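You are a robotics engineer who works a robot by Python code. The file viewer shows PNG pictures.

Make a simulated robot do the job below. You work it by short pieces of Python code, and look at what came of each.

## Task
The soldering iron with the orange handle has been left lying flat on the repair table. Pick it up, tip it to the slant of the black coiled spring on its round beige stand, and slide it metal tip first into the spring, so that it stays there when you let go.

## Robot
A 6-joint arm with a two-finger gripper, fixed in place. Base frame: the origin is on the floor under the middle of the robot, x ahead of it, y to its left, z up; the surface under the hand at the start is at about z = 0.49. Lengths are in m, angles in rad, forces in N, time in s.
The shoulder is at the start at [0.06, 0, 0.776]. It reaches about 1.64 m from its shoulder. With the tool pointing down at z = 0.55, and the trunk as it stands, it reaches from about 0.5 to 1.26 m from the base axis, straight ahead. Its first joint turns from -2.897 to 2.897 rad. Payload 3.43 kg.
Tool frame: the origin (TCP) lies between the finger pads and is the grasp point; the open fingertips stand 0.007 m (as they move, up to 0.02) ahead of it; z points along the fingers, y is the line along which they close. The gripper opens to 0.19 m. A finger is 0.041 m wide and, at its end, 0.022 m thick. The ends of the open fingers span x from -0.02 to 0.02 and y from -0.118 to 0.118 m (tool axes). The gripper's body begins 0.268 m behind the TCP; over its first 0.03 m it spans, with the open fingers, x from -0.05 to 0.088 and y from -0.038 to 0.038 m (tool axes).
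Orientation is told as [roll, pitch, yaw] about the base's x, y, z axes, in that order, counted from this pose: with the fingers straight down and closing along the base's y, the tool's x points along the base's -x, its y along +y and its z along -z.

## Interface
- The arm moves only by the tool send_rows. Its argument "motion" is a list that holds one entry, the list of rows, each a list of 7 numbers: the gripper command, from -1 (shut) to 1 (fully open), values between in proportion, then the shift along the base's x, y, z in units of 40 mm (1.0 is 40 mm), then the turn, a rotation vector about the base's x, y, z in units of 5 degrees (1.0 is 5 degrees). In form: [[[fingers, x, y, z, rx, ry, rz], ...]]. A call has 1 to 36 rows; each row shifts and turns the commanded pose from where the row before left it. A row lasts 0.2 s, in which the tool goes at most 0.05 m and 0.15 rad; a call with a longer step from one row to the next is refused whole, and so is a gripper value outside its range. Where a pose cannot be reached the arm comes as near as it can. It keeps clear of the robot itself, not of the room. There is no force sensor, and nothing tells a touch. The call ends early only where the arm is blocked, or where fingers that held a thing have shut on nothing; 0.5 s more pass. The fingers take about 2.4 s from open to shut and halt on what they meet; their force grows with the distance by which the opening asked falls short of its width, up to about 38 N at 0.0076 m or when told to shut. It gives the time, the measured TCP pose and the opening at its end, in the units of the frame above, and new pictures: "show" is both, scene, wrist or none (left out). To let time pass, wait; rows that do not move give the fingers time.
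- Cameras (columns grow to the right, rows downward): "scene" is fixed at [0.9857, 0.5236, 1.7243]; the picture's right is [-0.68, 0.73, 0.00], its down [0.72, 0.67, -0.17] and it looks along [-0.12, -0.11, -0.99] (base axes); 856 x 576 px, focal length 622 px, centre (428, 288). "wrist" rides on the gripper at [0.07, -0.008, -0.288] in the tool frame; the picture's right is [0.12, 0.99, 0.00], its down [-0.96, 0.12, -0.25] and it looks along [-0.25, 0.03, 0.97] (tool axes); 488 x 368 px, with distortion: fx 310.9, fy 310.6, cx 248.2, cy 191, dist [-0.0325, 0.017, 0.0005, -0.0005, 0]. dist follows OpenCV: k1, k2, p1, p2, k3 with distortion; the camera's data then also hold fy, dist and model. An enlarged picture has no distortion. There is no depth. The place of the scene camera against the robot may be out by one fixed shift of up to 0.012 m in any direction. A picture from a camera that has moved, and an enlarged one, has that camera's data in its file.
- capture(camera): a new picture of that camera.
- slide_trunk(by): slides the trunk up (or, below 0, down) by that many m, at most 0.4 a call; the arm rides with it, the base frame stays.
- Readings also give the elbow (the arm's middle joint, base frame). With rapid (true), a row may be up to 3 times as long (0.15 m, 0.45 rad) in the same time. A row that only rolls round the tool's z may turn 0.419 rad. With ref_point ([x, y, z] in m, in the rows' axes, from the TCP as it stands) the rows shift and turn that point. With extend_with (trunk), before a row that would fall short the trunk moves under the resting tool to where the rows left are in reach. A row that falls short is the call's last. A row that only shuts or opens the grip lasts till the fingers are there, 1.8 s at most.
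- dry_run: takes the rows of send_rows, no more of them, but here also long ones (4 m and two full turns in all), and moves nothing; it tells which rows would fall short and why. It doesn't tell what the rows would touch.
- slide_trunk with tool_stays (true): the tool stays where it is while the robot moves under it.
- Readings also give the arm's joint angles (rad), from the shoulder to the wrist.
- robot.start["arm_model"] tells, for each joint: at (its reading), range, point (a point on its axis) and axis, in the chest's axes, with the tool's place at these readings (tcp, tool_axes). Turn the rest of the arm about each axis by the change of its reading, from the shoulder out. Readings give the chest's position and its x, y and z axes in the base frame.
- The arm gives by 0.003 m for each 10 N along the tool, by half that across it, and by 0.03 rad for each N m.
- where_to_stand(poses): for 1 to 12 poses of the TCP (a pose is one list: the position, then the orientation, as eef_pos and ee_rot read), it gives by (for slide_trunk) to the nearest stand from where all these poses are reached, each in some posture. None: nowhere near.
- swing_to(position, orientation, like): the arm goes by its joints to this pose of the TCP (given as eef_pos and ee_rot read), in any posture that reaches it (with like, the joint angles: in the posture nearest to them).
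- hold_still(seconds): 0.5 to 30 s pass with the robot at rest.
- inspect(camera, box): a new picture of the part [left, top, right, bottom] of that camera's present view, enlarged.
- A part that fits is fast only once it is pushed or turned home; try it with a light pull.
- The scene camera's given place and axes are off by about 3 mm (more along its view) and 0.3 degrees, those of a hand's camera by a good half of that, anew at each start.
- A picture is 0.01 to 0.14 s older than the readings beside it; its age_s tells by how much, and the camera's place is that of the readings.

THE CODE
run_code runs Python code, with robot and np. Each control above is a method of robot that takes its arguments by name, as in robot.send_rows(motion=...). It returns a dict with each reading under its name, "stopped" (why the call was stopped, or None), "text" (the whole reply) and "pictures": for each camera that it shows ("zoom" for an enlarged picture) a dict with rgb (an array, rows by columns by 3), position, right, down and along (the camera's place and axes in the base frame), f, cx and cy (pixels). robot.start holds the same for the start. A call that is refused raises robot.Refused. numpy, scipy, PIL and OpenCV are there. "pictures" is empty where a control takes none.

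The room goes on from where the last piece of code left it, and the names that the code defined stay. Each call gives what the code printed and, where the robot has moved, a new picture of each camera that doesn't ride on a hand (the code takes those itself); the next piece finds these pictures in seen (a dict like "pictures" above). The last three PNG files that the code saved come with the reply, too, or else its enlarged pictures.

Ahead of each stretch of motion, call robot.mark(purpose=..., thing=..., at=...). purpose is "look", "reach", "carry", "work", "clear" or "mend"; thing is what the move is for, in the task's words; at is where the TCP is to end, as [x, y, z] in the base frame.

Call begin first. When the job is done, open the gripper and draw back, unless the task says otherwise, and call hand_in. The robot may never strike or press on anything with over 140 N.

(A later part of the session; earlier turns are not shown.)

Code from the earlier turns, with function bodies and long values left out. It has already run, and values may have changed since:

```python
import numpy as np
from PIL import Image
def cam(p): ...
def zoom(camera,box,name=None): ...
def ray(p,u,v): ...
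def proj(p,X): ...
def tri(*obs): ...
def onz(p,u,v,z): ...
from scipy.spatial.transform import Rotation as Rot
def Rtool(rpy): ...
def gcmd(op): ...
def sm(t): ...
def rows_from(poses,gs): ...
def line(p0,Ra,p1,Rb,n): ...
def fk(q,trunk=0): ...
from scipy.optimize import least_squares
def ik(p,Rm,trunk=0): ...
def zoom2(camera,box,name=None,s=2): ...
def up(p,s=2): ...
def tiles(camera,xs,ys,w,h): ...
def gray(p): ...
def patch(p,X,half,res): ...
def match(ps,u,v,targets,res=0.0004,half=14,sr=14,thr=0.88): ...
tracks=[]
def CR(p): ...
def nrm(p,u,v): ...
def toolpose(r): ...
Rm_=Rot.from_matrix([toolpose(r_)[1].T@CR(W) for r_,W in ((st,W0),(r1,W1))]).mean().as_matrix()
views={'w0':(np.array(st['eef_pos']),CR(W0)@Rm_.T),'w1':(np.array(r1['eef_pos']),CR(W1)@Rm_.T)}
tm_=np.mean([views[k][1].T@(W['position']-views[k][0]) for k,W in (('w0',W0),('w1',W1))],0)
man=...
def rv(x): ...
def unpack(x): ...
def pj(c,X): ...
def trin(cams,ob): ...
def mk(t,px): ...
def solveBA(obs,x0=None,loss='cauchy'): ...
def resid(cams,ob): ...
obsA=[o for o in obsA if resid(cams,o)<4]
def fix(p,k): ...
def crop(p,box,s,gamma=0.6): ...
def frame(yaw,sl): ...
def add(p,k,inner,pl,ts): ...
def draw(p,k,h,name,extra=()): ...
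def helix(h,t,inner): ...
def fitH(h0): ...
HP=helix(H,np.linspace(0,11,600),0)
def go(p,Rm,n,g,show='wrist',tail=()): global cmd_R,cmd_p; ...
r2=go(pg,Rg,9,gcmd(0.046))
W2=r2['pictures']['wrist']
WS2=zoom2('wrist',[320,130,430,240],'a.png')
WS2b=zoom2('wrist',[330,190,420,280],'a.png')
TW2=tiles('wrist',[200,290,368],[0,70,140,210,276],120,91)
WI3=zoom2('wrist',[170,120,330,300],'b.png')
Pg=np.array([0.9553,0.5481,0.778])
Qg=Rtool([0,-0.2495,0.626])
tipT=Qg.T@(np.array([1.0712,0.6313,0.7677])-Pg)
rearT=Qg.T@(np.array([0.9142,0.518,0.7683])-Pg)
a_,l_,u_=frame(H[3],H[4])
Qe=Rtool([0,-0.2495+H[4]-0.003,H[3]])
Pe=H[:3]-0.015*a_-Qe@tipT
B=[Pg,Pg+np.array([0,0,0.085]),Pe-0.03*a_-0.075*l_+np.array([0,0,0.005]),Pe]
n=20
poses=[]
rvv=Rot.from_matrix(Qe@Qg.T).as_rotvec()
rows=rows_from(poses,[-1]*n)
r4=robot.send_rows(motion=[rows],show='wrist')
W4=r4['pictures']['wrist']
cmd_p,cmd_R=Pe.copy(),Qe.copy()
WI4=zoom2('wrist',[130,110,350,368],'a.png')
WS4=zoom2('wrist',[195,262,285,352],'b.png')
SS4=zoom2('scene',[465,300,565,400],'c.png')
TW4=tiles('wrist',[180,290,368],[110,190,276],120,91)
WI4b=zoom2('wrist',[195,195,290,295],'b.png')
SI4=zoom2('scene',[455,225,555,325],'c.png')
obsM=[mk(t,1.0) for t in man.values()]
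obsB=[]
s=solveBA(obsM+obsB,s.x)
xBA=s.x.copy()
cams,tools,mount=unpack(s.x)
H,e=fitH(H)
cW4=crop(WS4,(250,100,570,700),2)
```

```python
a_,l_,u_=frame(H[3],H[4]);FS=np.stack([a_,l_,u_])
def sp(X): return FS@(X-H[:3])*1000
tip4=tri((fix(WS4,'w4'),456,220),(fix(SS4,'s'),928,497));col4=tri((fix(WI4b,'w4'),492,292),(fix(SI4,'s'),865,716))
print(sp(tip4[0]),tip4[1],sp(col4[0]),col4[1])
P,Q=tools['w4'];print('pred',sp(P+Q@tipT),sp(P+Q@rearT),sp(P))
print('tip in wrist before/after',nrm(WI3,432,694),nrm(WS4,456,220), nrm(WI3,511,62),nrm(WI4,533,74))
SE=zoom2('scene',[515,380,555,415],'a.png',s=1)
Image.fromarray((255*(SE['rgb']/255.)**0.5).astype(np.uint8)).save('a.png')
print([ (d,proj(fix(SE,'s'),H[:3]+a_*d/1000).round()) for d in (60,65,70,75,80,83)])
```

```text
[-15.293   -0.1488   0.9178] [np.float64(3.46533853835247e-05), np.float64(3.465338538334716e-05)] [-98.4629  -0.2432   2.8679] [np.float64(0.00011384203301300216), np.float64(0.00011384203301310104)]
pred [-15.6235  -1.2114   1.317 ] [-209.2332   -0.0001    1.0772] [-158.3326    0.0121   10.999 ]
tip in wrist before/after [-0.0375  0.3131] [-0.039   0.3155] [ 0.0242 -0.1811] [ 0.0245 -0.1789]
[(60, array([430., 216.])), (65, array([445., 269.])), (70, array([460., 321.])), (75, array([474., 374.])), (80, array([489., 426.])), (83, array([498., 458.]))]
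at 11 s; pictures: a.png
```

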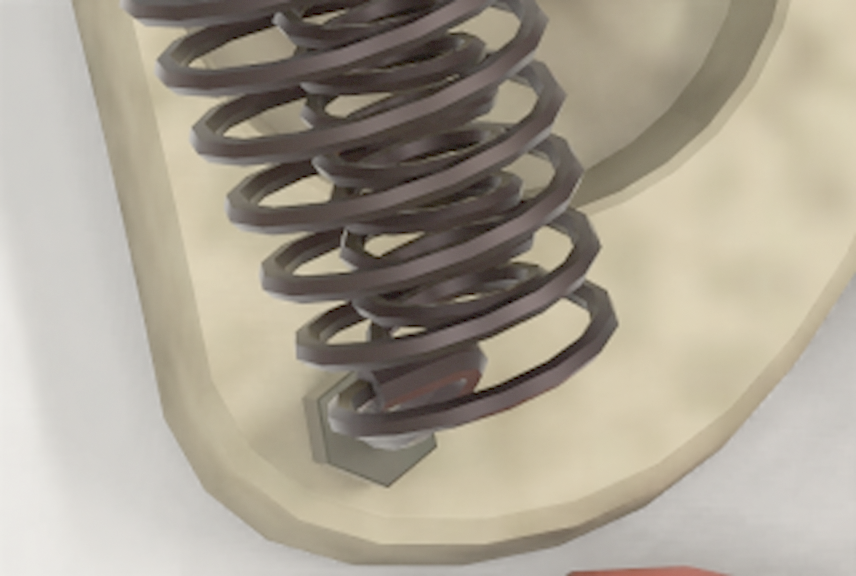

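```python
def fitcollar(obs,c0,ax):
    l=np.cross([0,0,1],ax);l/=np.linalg.norm(l);u=np.cross(ax,l);th=np.linspace(-0.4,np.pi+0.4,1500)[:,None]
    def f(x):
        res=[]
        for p,back,pl in obs:
            q=proj(p,c0+x[:3]-ax*back*(0.0065+x[4])+(0.0168+x[3])*(l*np.cos(th)+u*np.sin(th)))
            for uv in pl:
                d=q-uv;j=min((d*d).sum(1).argmin(),1498);tg=q[j+1]-q[j];tg/=np.linalg.norm(tg)
                res.append((d[j,0]*tg[1]-d[j,1]*tg[0])*np.linalg.norm(p['position']-c0)/p['f']*1000)
        return res
    s=least_squares(f,np.zeros(5),x_scale=1e-3);return c0+s.x[:3],s.x[3:],np.std(s.fun)
c,x_,e=fitcollar([(fix(WI4b,'w4'),0,[(382,282),(395,312),(425,336),(465,349),(500,353),(540,349),(580,332),(603,305)]),(fix(WI4b,'w4'),1,[(400,272),(440,300),(500,313),(550,309),(590,292)]),
(fix(SI4,'s'),0,[(737,751),(800,746),(870,731),(940,707),(993,681)]),(fix(SI4,'s'),1,[(722,698),(780,694),(850,678),(920,656),(980,630)])],col4[0],a_)
print(sp(c),x_,e)
```

```text
[-98.2937  -0.077    0.4288] [-0.0006  0.0003] 0.1539249765015493
at 11 s; pictures: none, as the robot has not moved
```

```python
Pend=cmd_p+a_*0.096-u_*0.0007
robot.mark(purpose='carry',thing='soldering iron into the spring',at=Pend.tolist())
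r5=go(cmd_p+a_*0.030-u_*0.0007,cmd_R,7,-1);W5=r5['pictures']['wrist']
WS5=zoom2('wrist',[195,242,285,332],'a.png')
WI5=zoom2('wrist',[195,195,290,295],'b.png')
SS5=zoom2('scene',[465,295,565,395],'c.png')
```

```text
None [0.7944, 0.4832, 0.8768] [0.001, -0.01, 1.033] 0.0219 [-0.579, 0.478, 0.0, 1.36, 0.005, 1.295, -0.454]
at 13 s; pictures: scene, a.png, b.png, c.png
```

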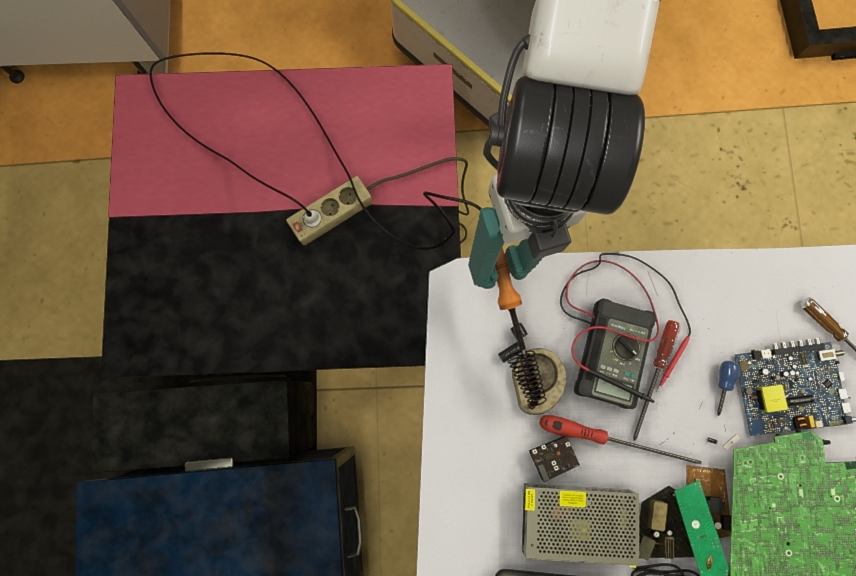

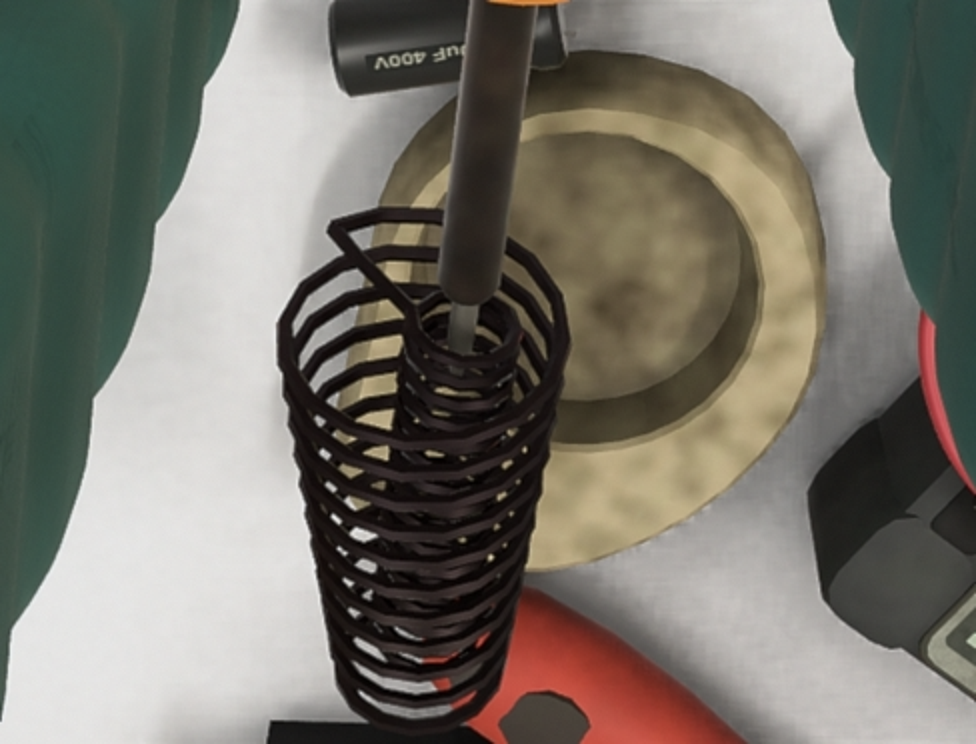

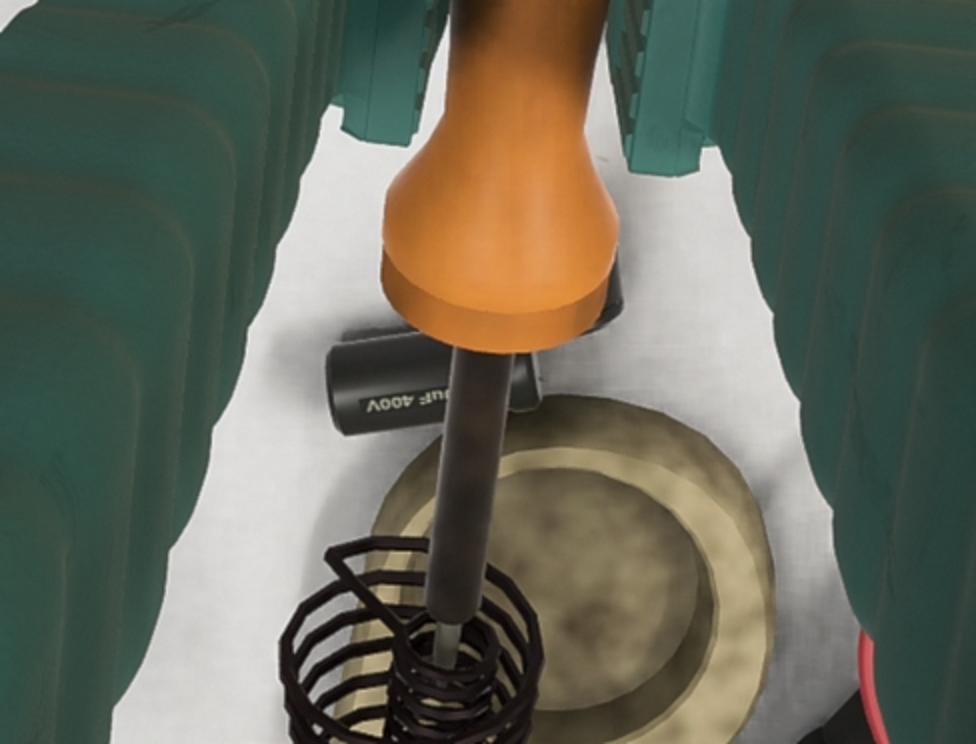

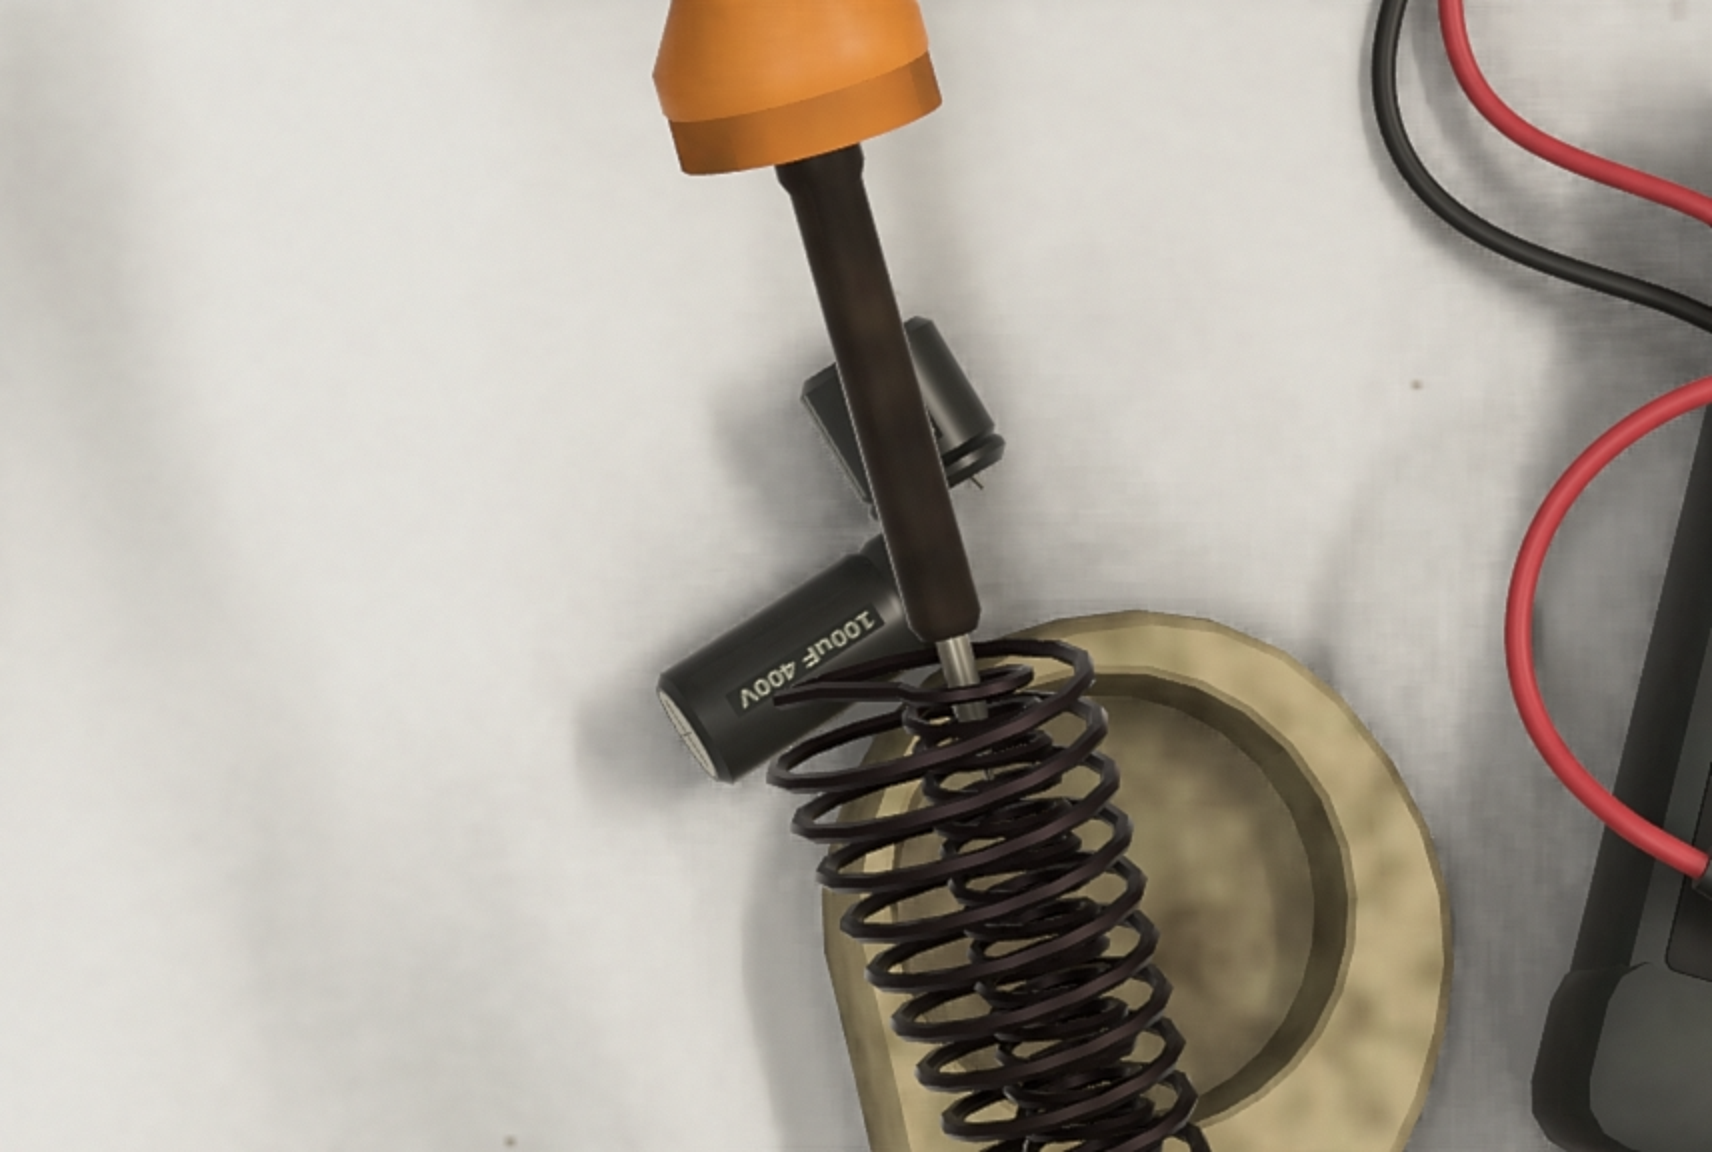

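```python
def wcam(W,k,anchor=None):
    Q=CR(W)@Rm_.T;P=W['position']-Q@tm_;c=P+Q@mount[0];M=Q@mount[1]
    if anchor:
        X,o=anchor;d=M@np.r_[nrm(*o),1];d/=np.linalg.norm(d);e=(X-c)-d*((X-c)@d);c=c+e;print('cam shift',e)
    cams[k]=(c,M)
kink=trin(cams,obsM[2])
colC=cams['w4'][1].T@(c-cams['w4'][0]);tipC=cams['w4'][1].T@(tip4[0]-cams['w4'][0])
wcam(W5,'w5',(kink,(WS5,333,228)))
for X in (colC,tipC): print(sp(cams['w5'][0]+cams['w5'][1]@X))
c5,x_,e=fitcollar([(fix(WI5,'w5'),0,[(382,282),(395,312),(425,336),(465,349),(500,353),(540,349),(580,332),(603,305)]),(fix(WI5,'w5'),1,[(400,272),(440,300),(500,313),(550,309),(590,292)]),
(fix(SS5,'s'),0,[(685,172),(748,170),(818,154),(888,130),(941,100)]),(fix(SS5,'s'),1,[(669,121),(728,117),(798,101),(868,79),(927,52)])],c+a_*0.03,a_)
print(sp(c5),e)
t5=sp(cams['w5'][0]+cams['w5'][1]@tipC)
off=(t5[1:]+sp(c5)[1:])/2;print(off)
assert np.abs(off).max()<1.3
r6=go(cmd_p+a_*0.052-l_*off[0]/1000-u_*off[1]/1000,cmd_R,12,-1);W6=r6['pictures']['wrist']
WI6=zoom2('wrist',[195,195,290,295],'b.png')
SS6=zoom2('scene',[475,320,575,420],'c.png')
```

```text
cam shift [-0.0003 -0.0008 -0.0005]
[-69.6654   0.2733   0.04  ]
[13.3342  0.1239  0.6868]
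[-69.173    0.1756  -0.8826] 0.13347475550833227
[ 0.1498 -0.0979]
None [0.8195, 0.5259, 0.865] [0.001, -0.01, 1.033] 0.0219 [-0.604, 0.552, 0.0, 1.257, 0.003, 1.325, -0.429]
at 16 s; pictures: scene, b.png, c.png
```

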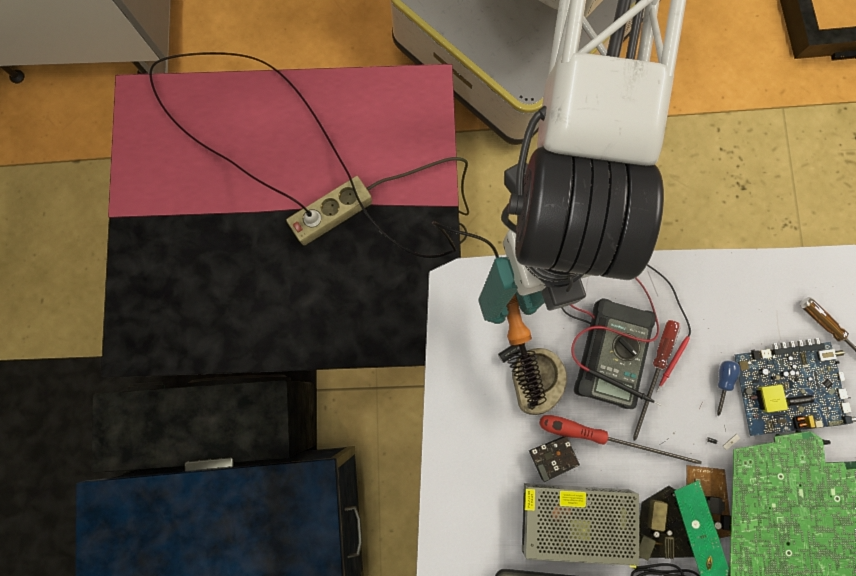

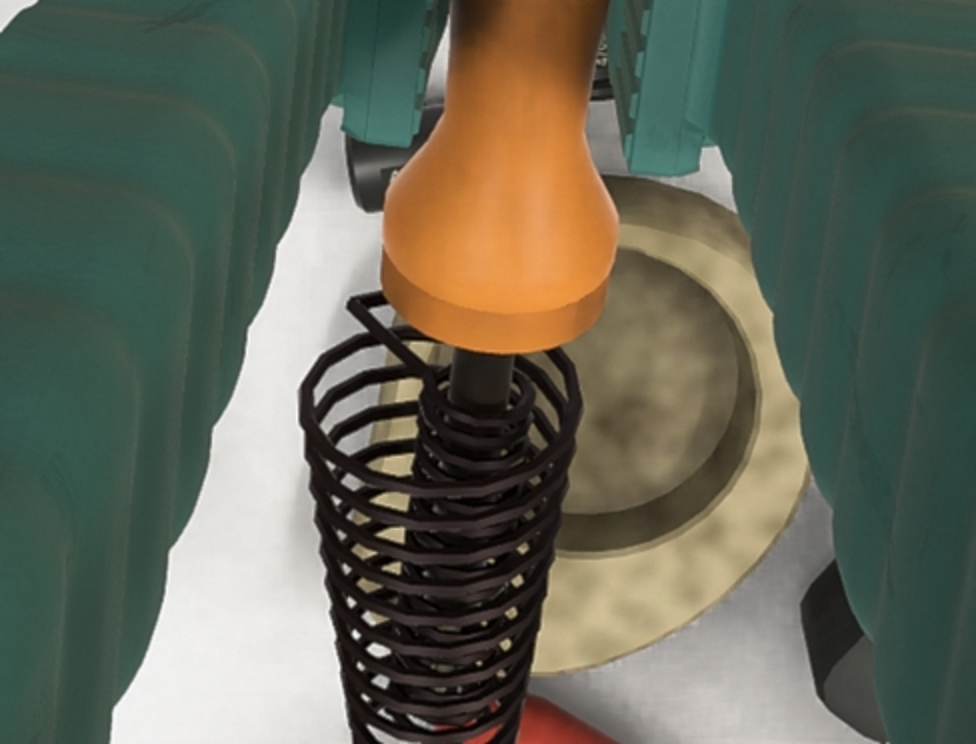

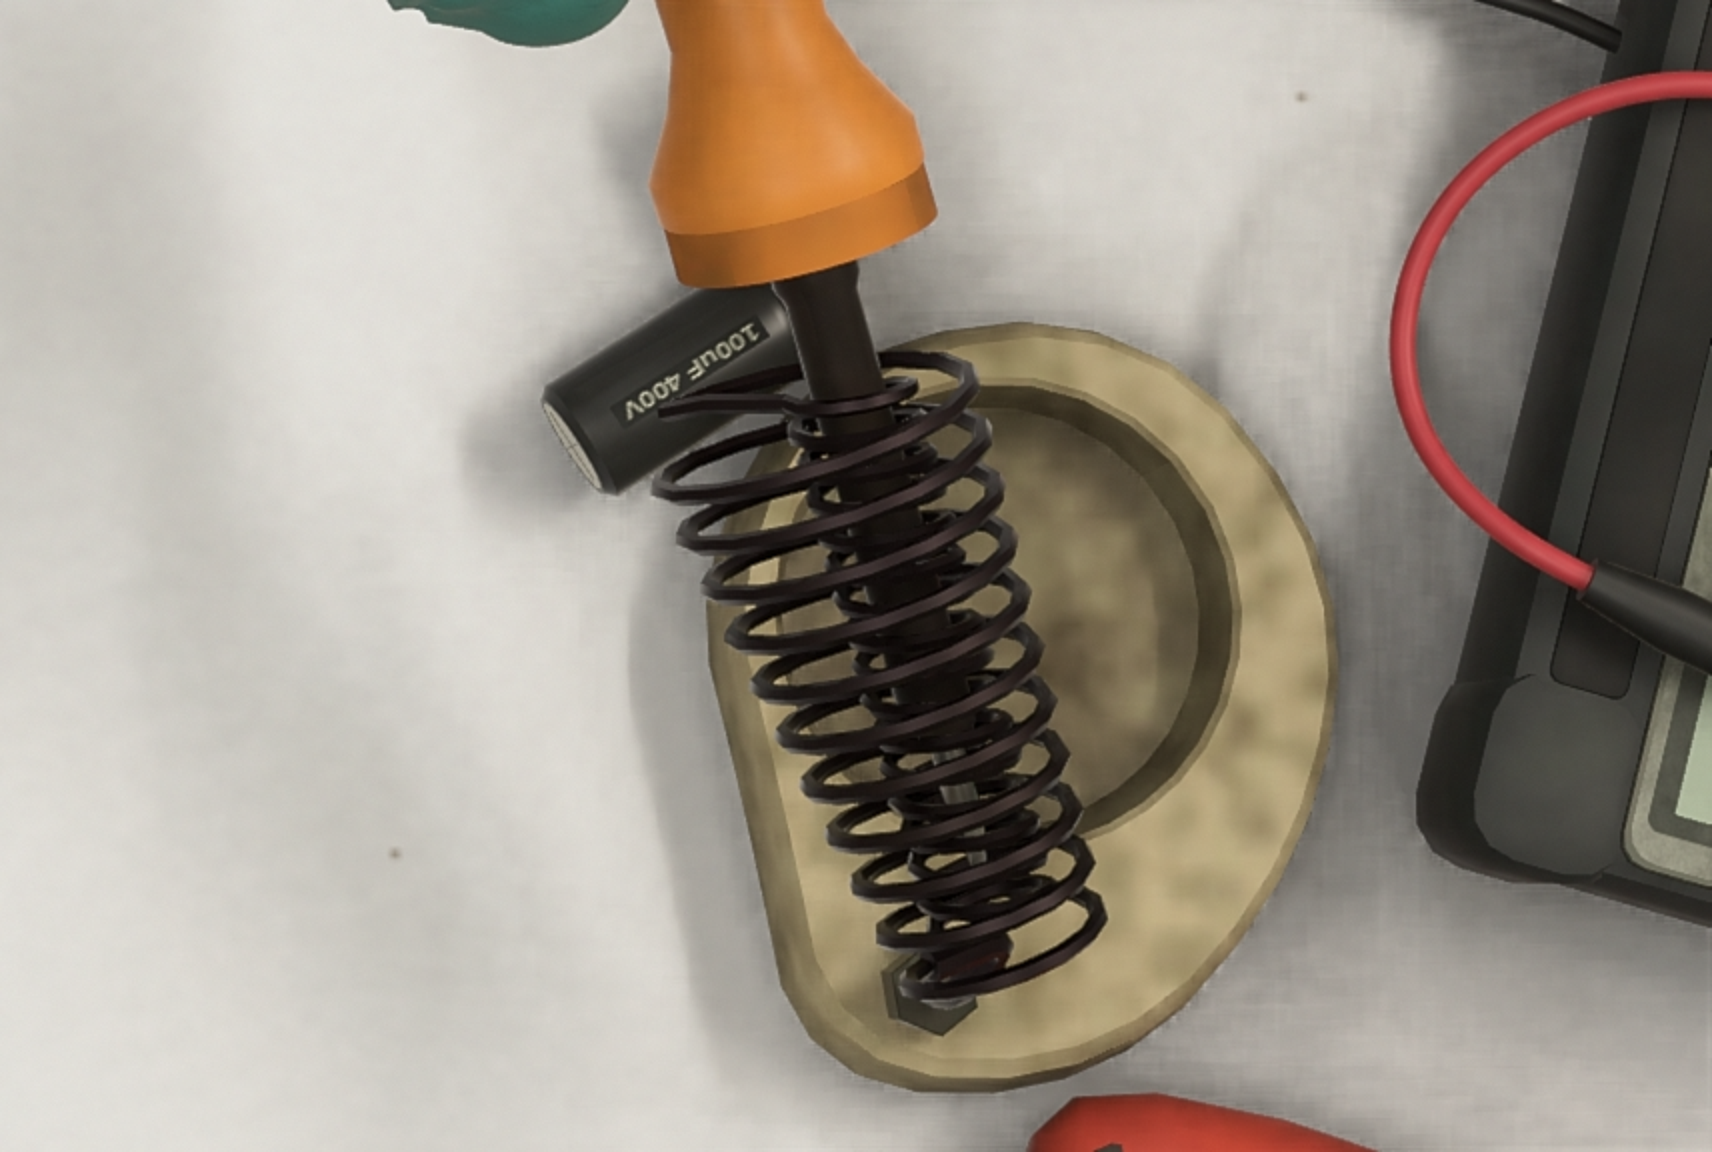

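```python
wcam(W6,'w6',(kink,(WI6,352,303)))
o6=[sp(cams['w6'][0]+cams['w6'][1]@X) for X in (colC,tipC)];print(o6)
c6,x_,e=fitcollar([(fix(WI6,'w6'),0,[(382,282),(395,312),(425,336),(465,349),(500,353),(540,349),(580,332),(603,305)]),(fix(WI6,'w6'),1,[(400,272),(440,300),(500,313),(550,309),(590,292)]),
(fix(SS6,'s'),0,[(681,286),(744,286),(814,271),(884,246),(937,214)]),(fix(SS6,'s'),1,[(665,233),(724,233),(794,217),(864,194),(923,164)])],c5+a_*0.05,a_)
print(sp(c6),e)
dd=float(np.clip(-sp(c6)[0]-1.2,12,17.5))/1000;print(dd)
r7=go(cmd_p+a_*dd-u_*0.0005,cmd_R,7,-1);W7=r7['pictures']['wrist']
WI7=zoom2('wrist',[195,195,290,295],'b.png')
SS7=zoom2('scene',[475,320,575,420],'c.png')
```

```text
cam shift [0.0003 0.0005 0.0002]
[array([-17.9319,   0.3185,   0.4   ]), array([65.0689,  0.2278,  0.8701])]
[-17.9822   0.0607  -0.0111] 0.20296613838259342
0.01678216059732438
None [0.8271, 0.5416, 0.8601] [0.001, -0.01, 1.033] 0.0219 [-0.613, 0.576, 0.0, 1.218, 0.003, 1.339, -0.422]
at 18 s; pictures: scene, b.png, c.png
```

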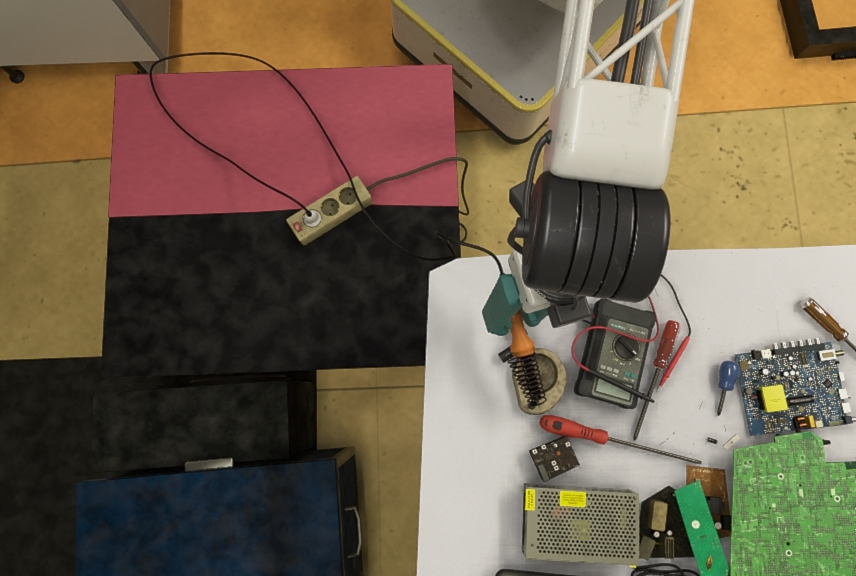

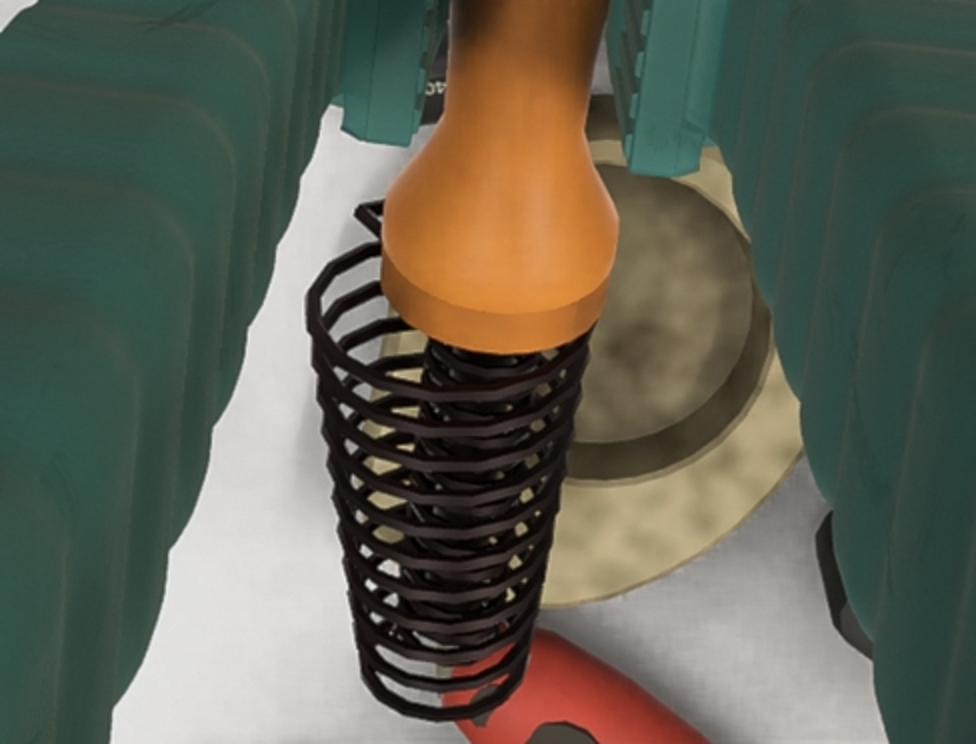

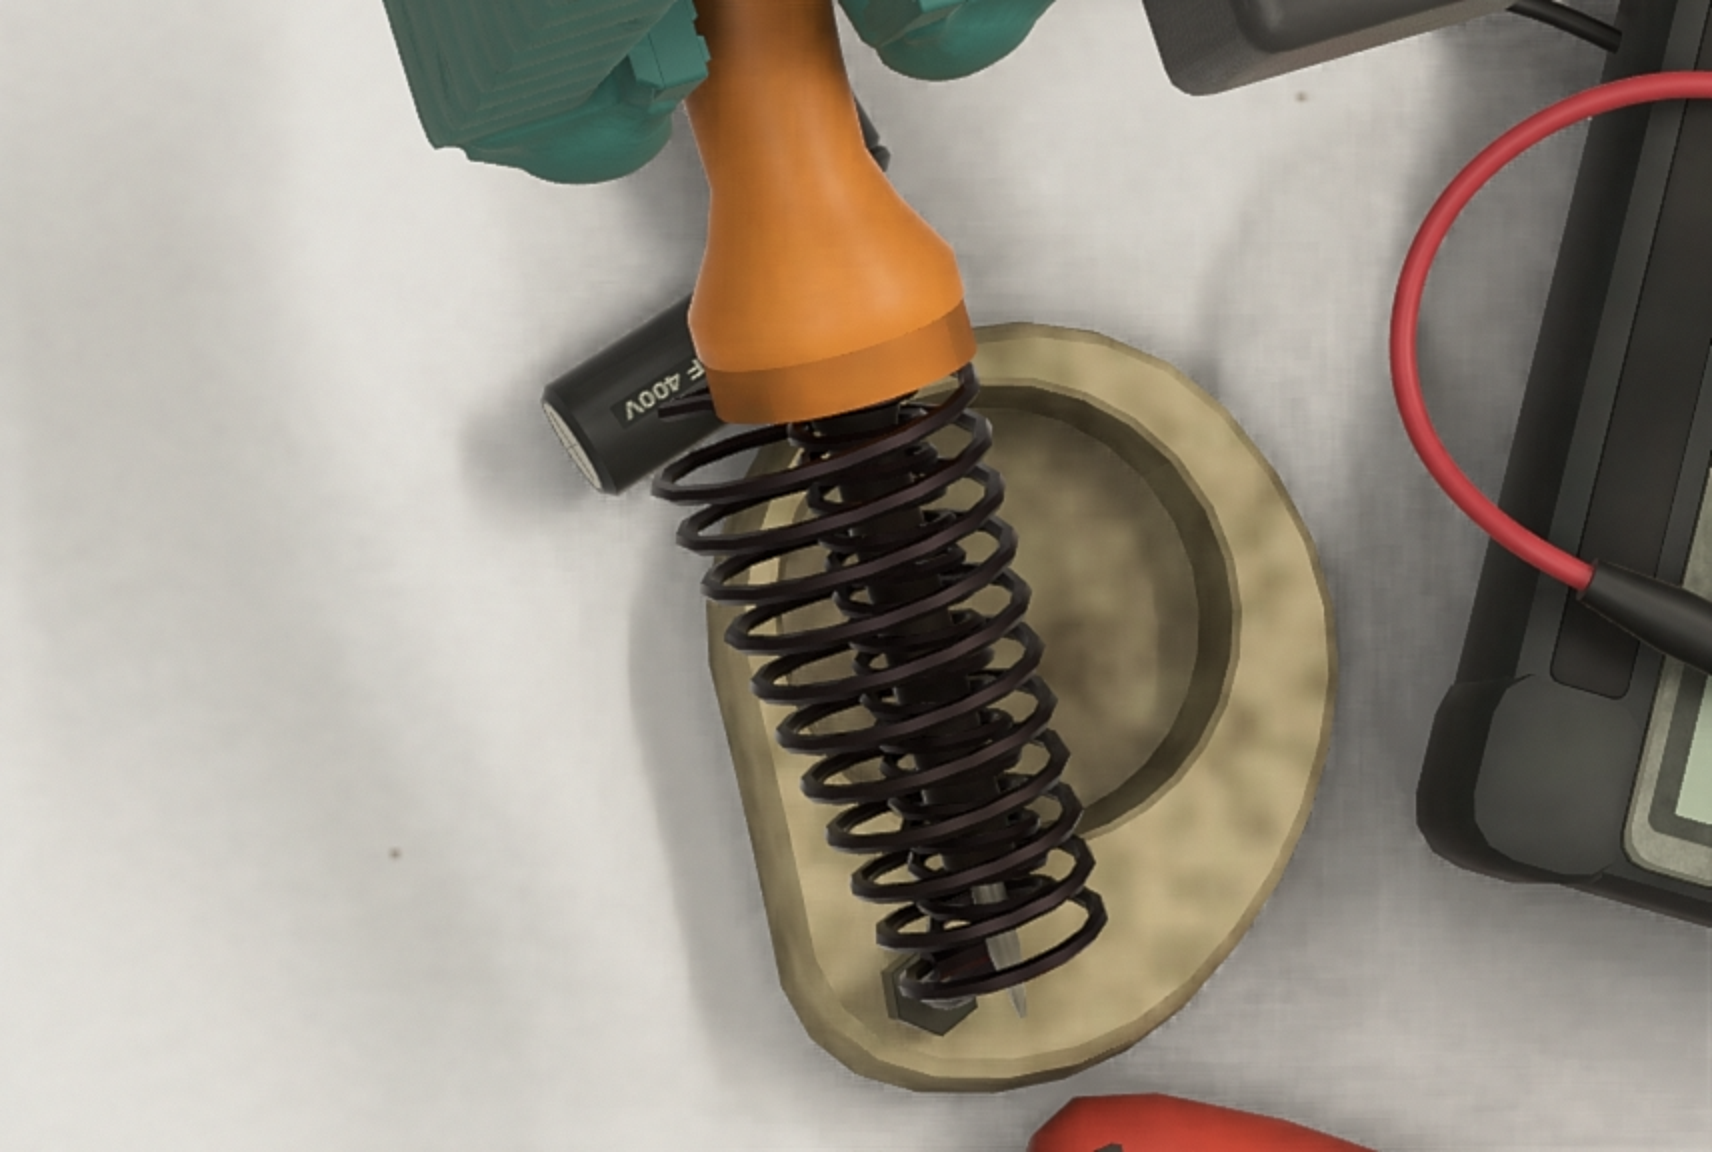

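```python
Pup=cmd_p+np.array([-0.03,-0.05,0.16])
robot.mark(purpose='clear',thing='soldering iron',at=Pup.tolist())
r8=robot.send_rows(motion=[[[gcmd(0.06),0,0,0,0,0,0]]],show='wrist');print(r8['opening'],r8['eef_pos'],r8['stopped'])
WI8=zoom2('wrist',[150,100,340,300],'b.png')
SS8=zoom2('scene',[475,320,575,420],'c.png')
```

```text
0.0596 [0.8272, 0.5418, 0.8597] None
at 19 s; pictures: scene, b.png, c.png
```

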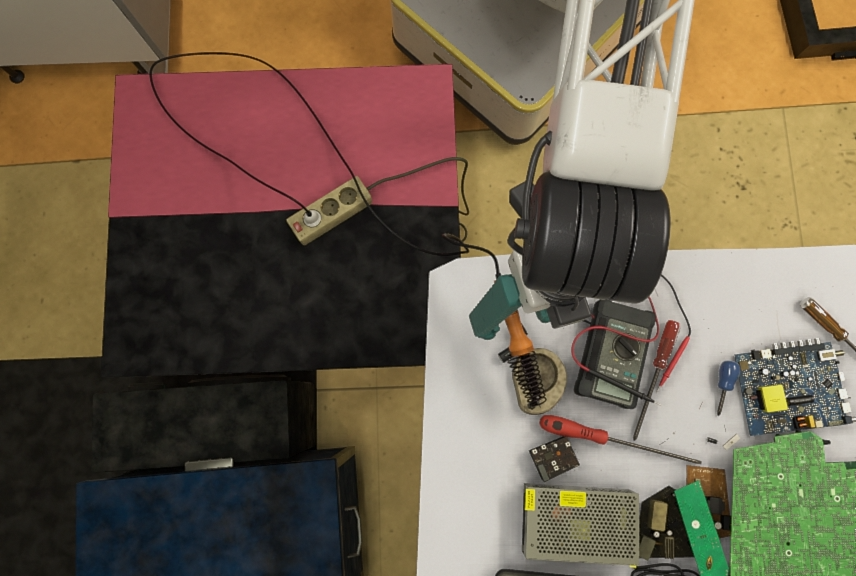

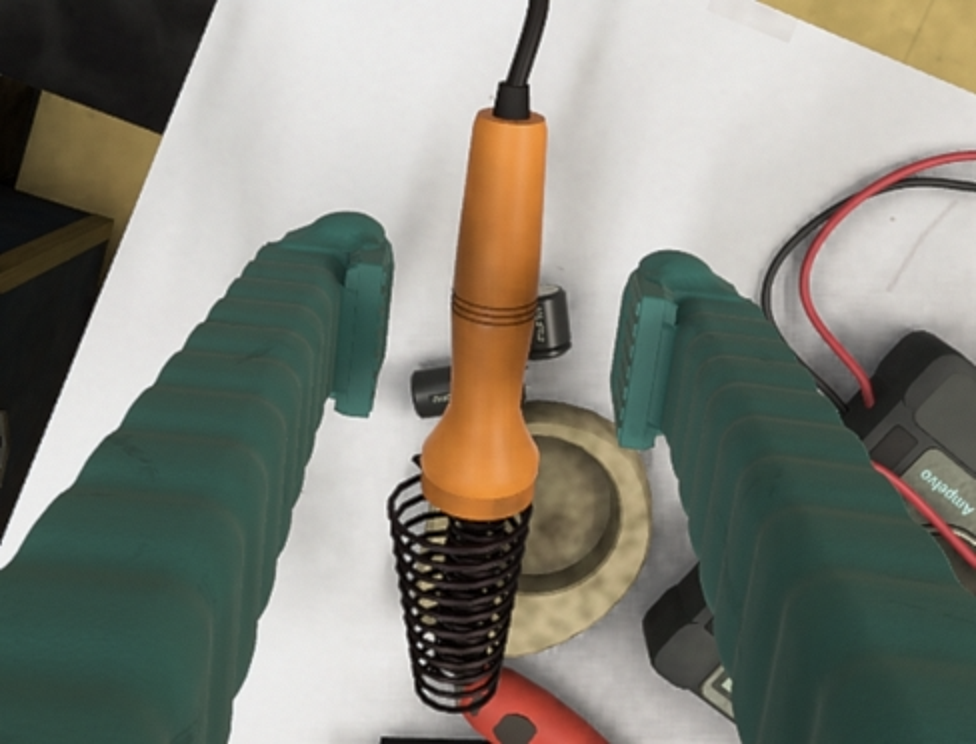

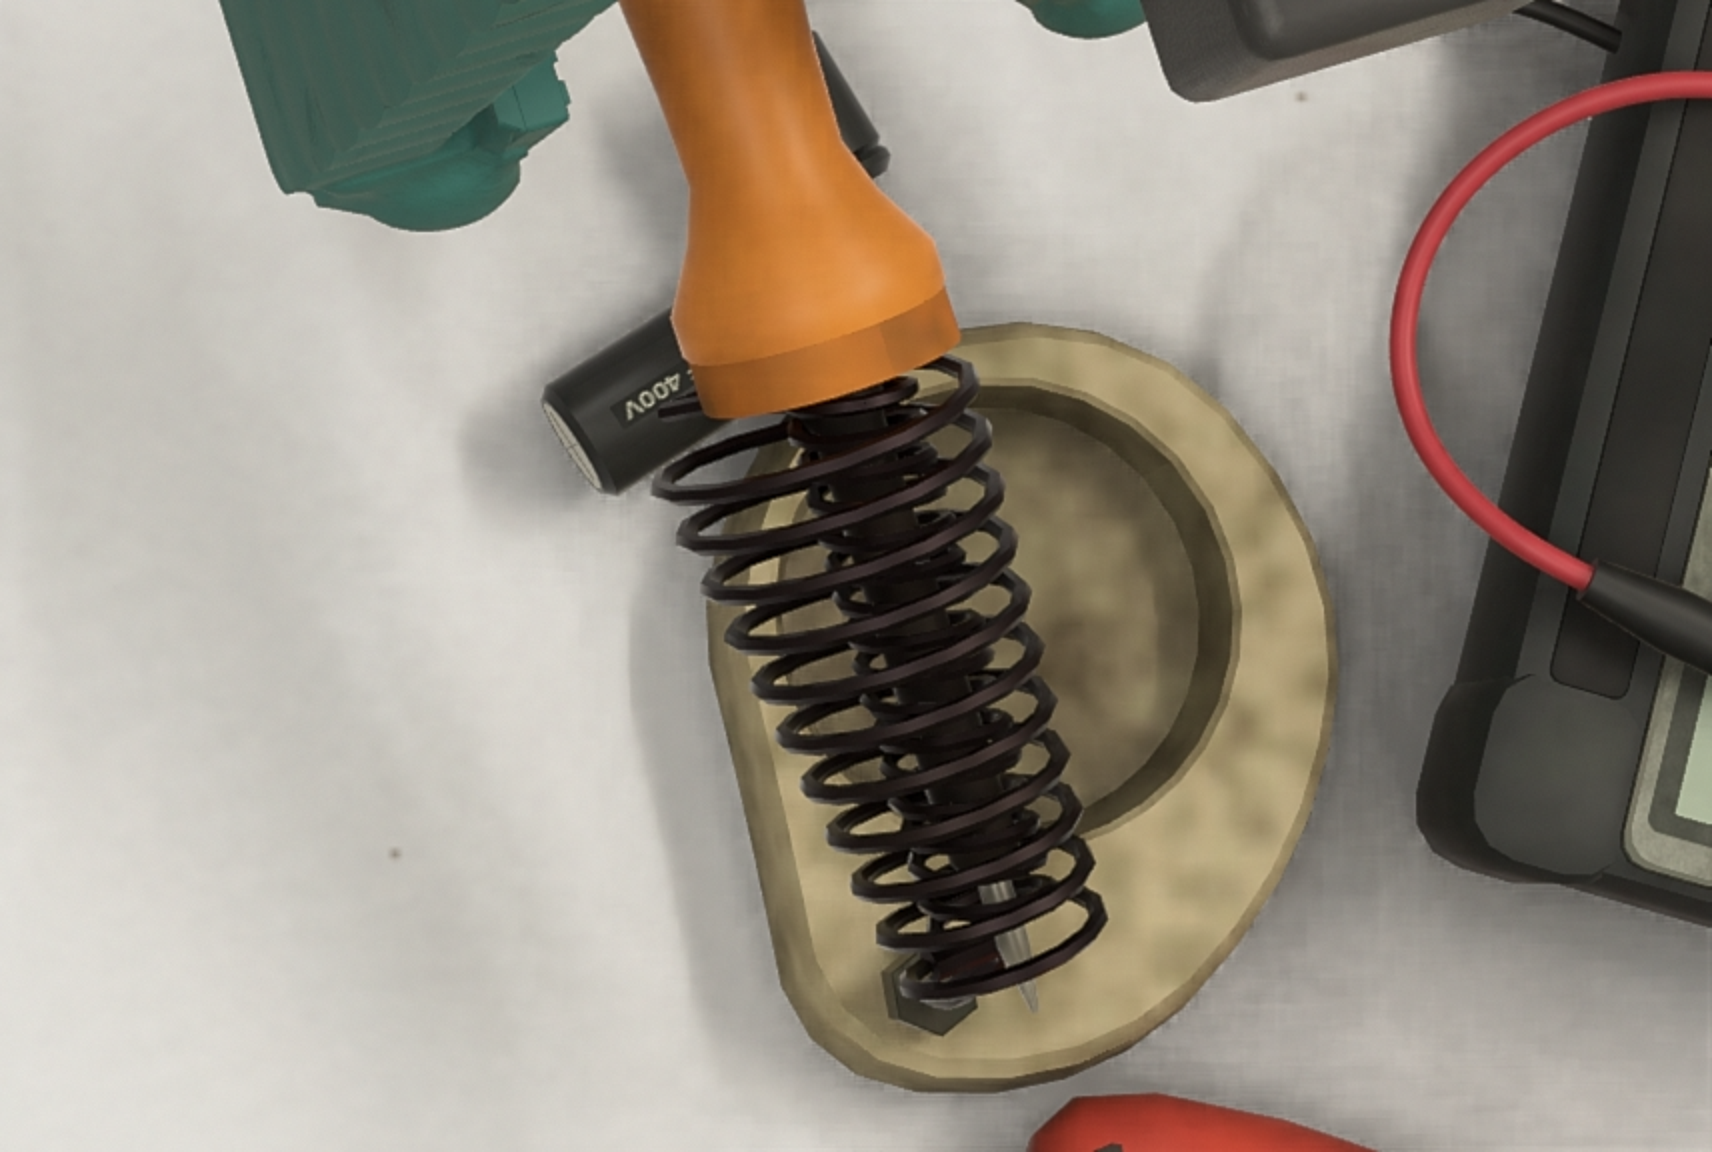

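```python
r9=go(Pup,cmd_R,10,1.0)
WI9=zoom2('wrist',[150,120,340,320],'b.png')
SS9=zoom2('scene',[475,320,575,420],'c.png')
SA9=zoom2('scene',[280,160,700,500],'a.png',s=1)
```

```text
None [0.7975, 0.4902, 1.0202] [0.001, -0.01, 1.035] 0.1899 [-0.586, 0.483, 0.0, 1.072, 0.003, 1.578, -0.449]
at 22 s; pictures: scene, b.png, c.png, a.png
```

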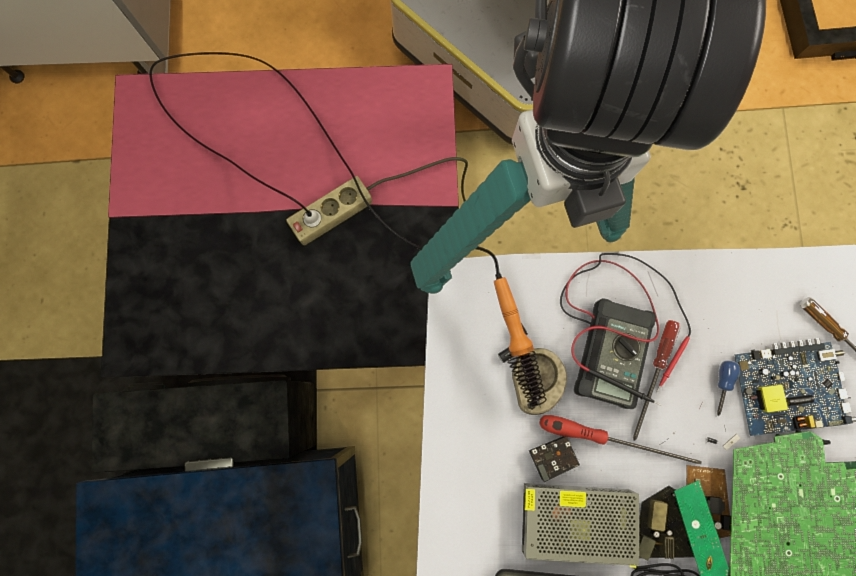

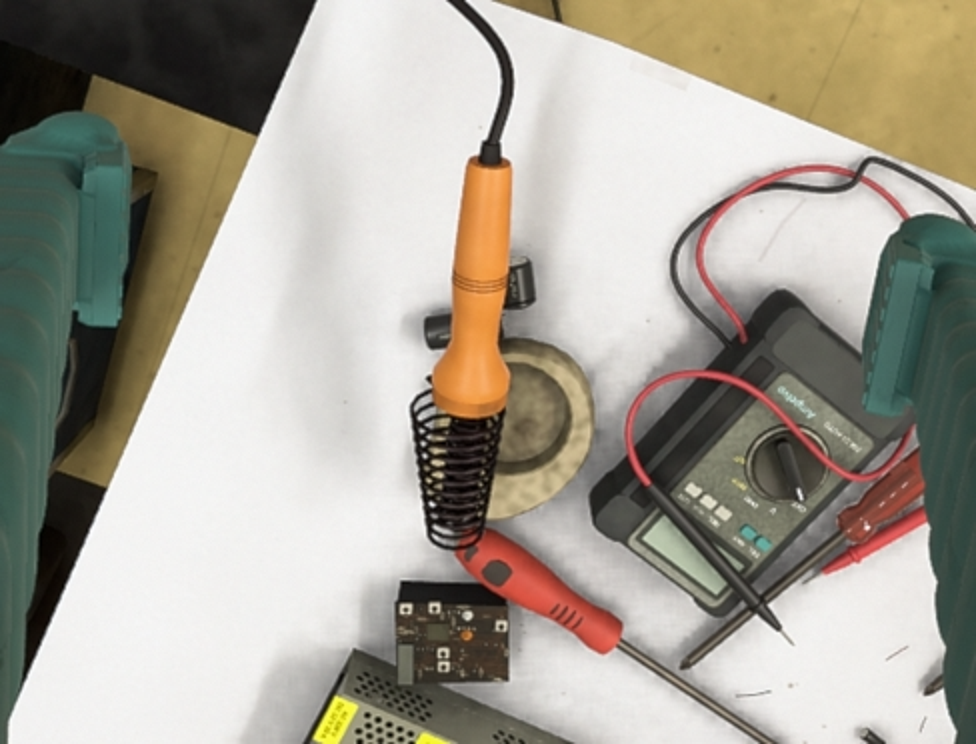

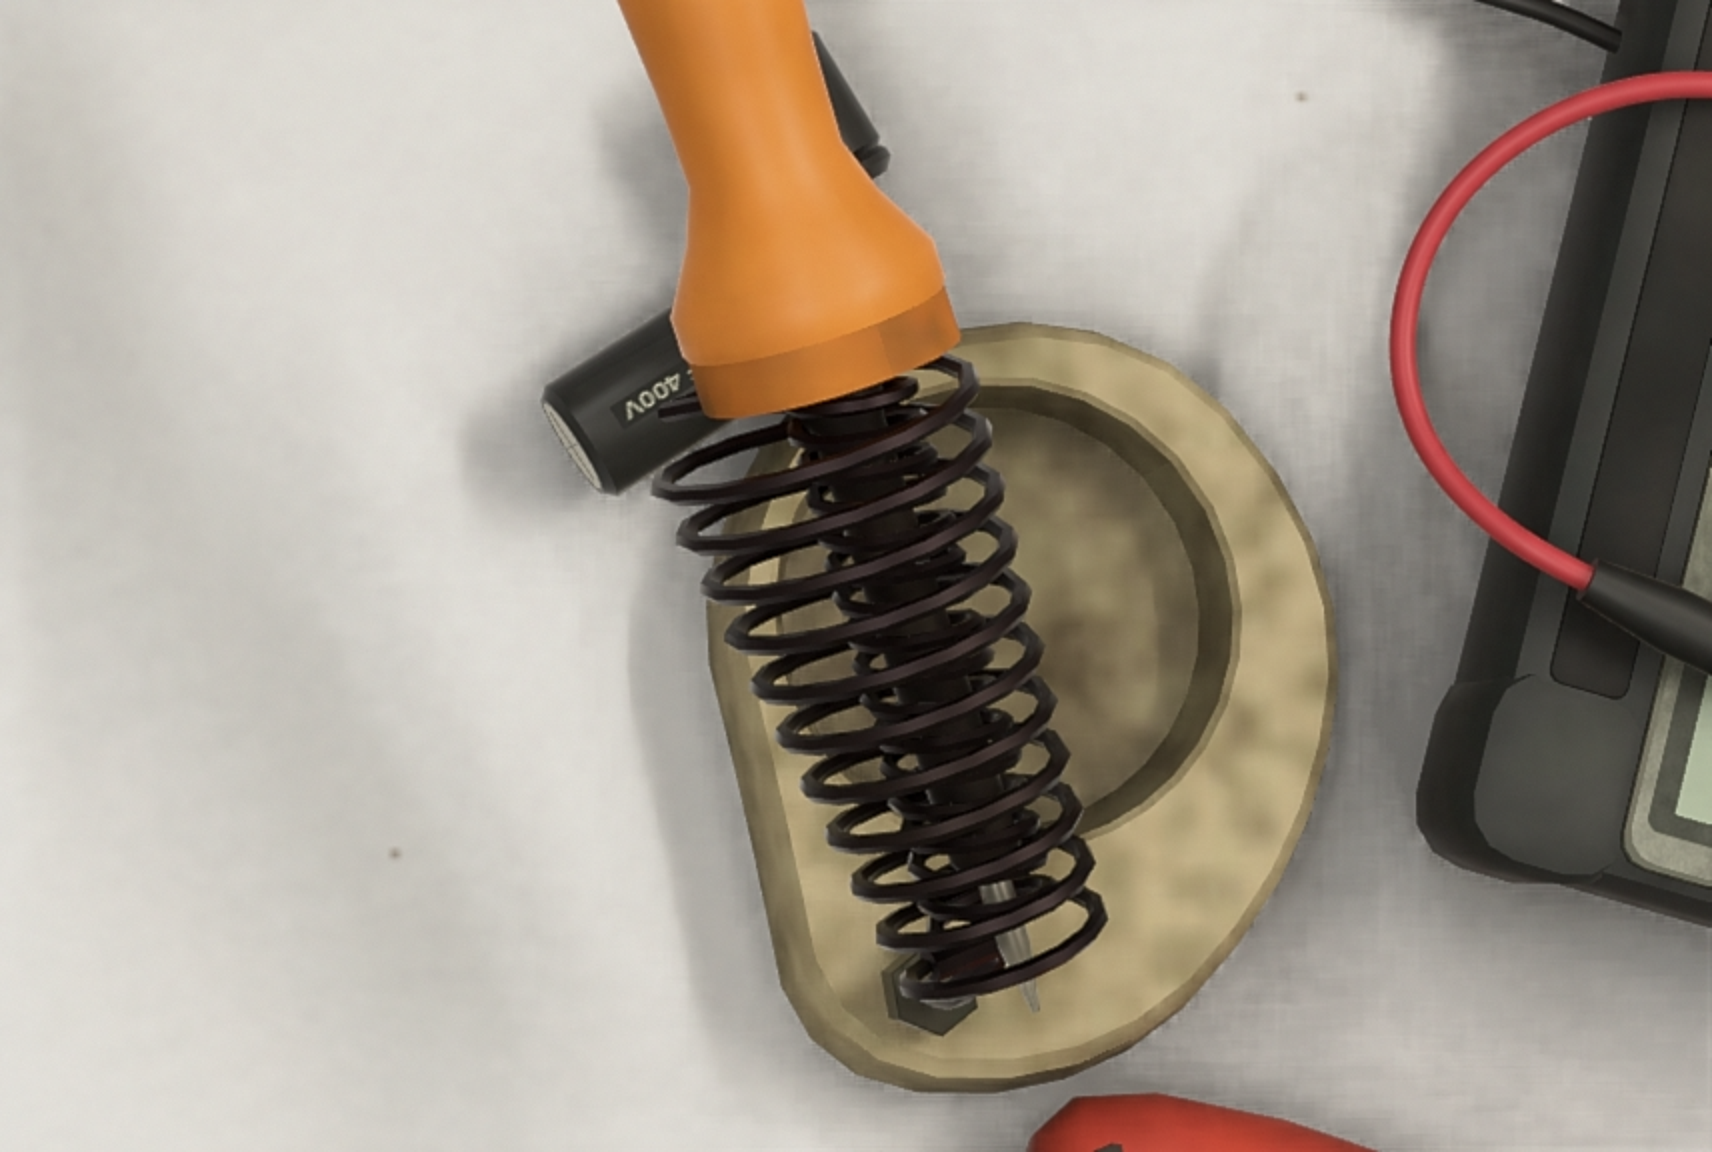

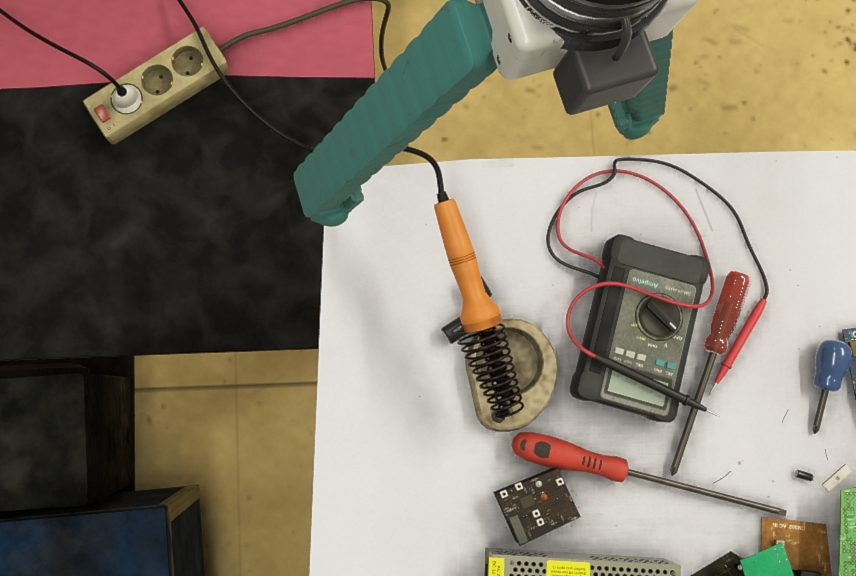

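Request:
hand_in()

```text
Handed in.
```

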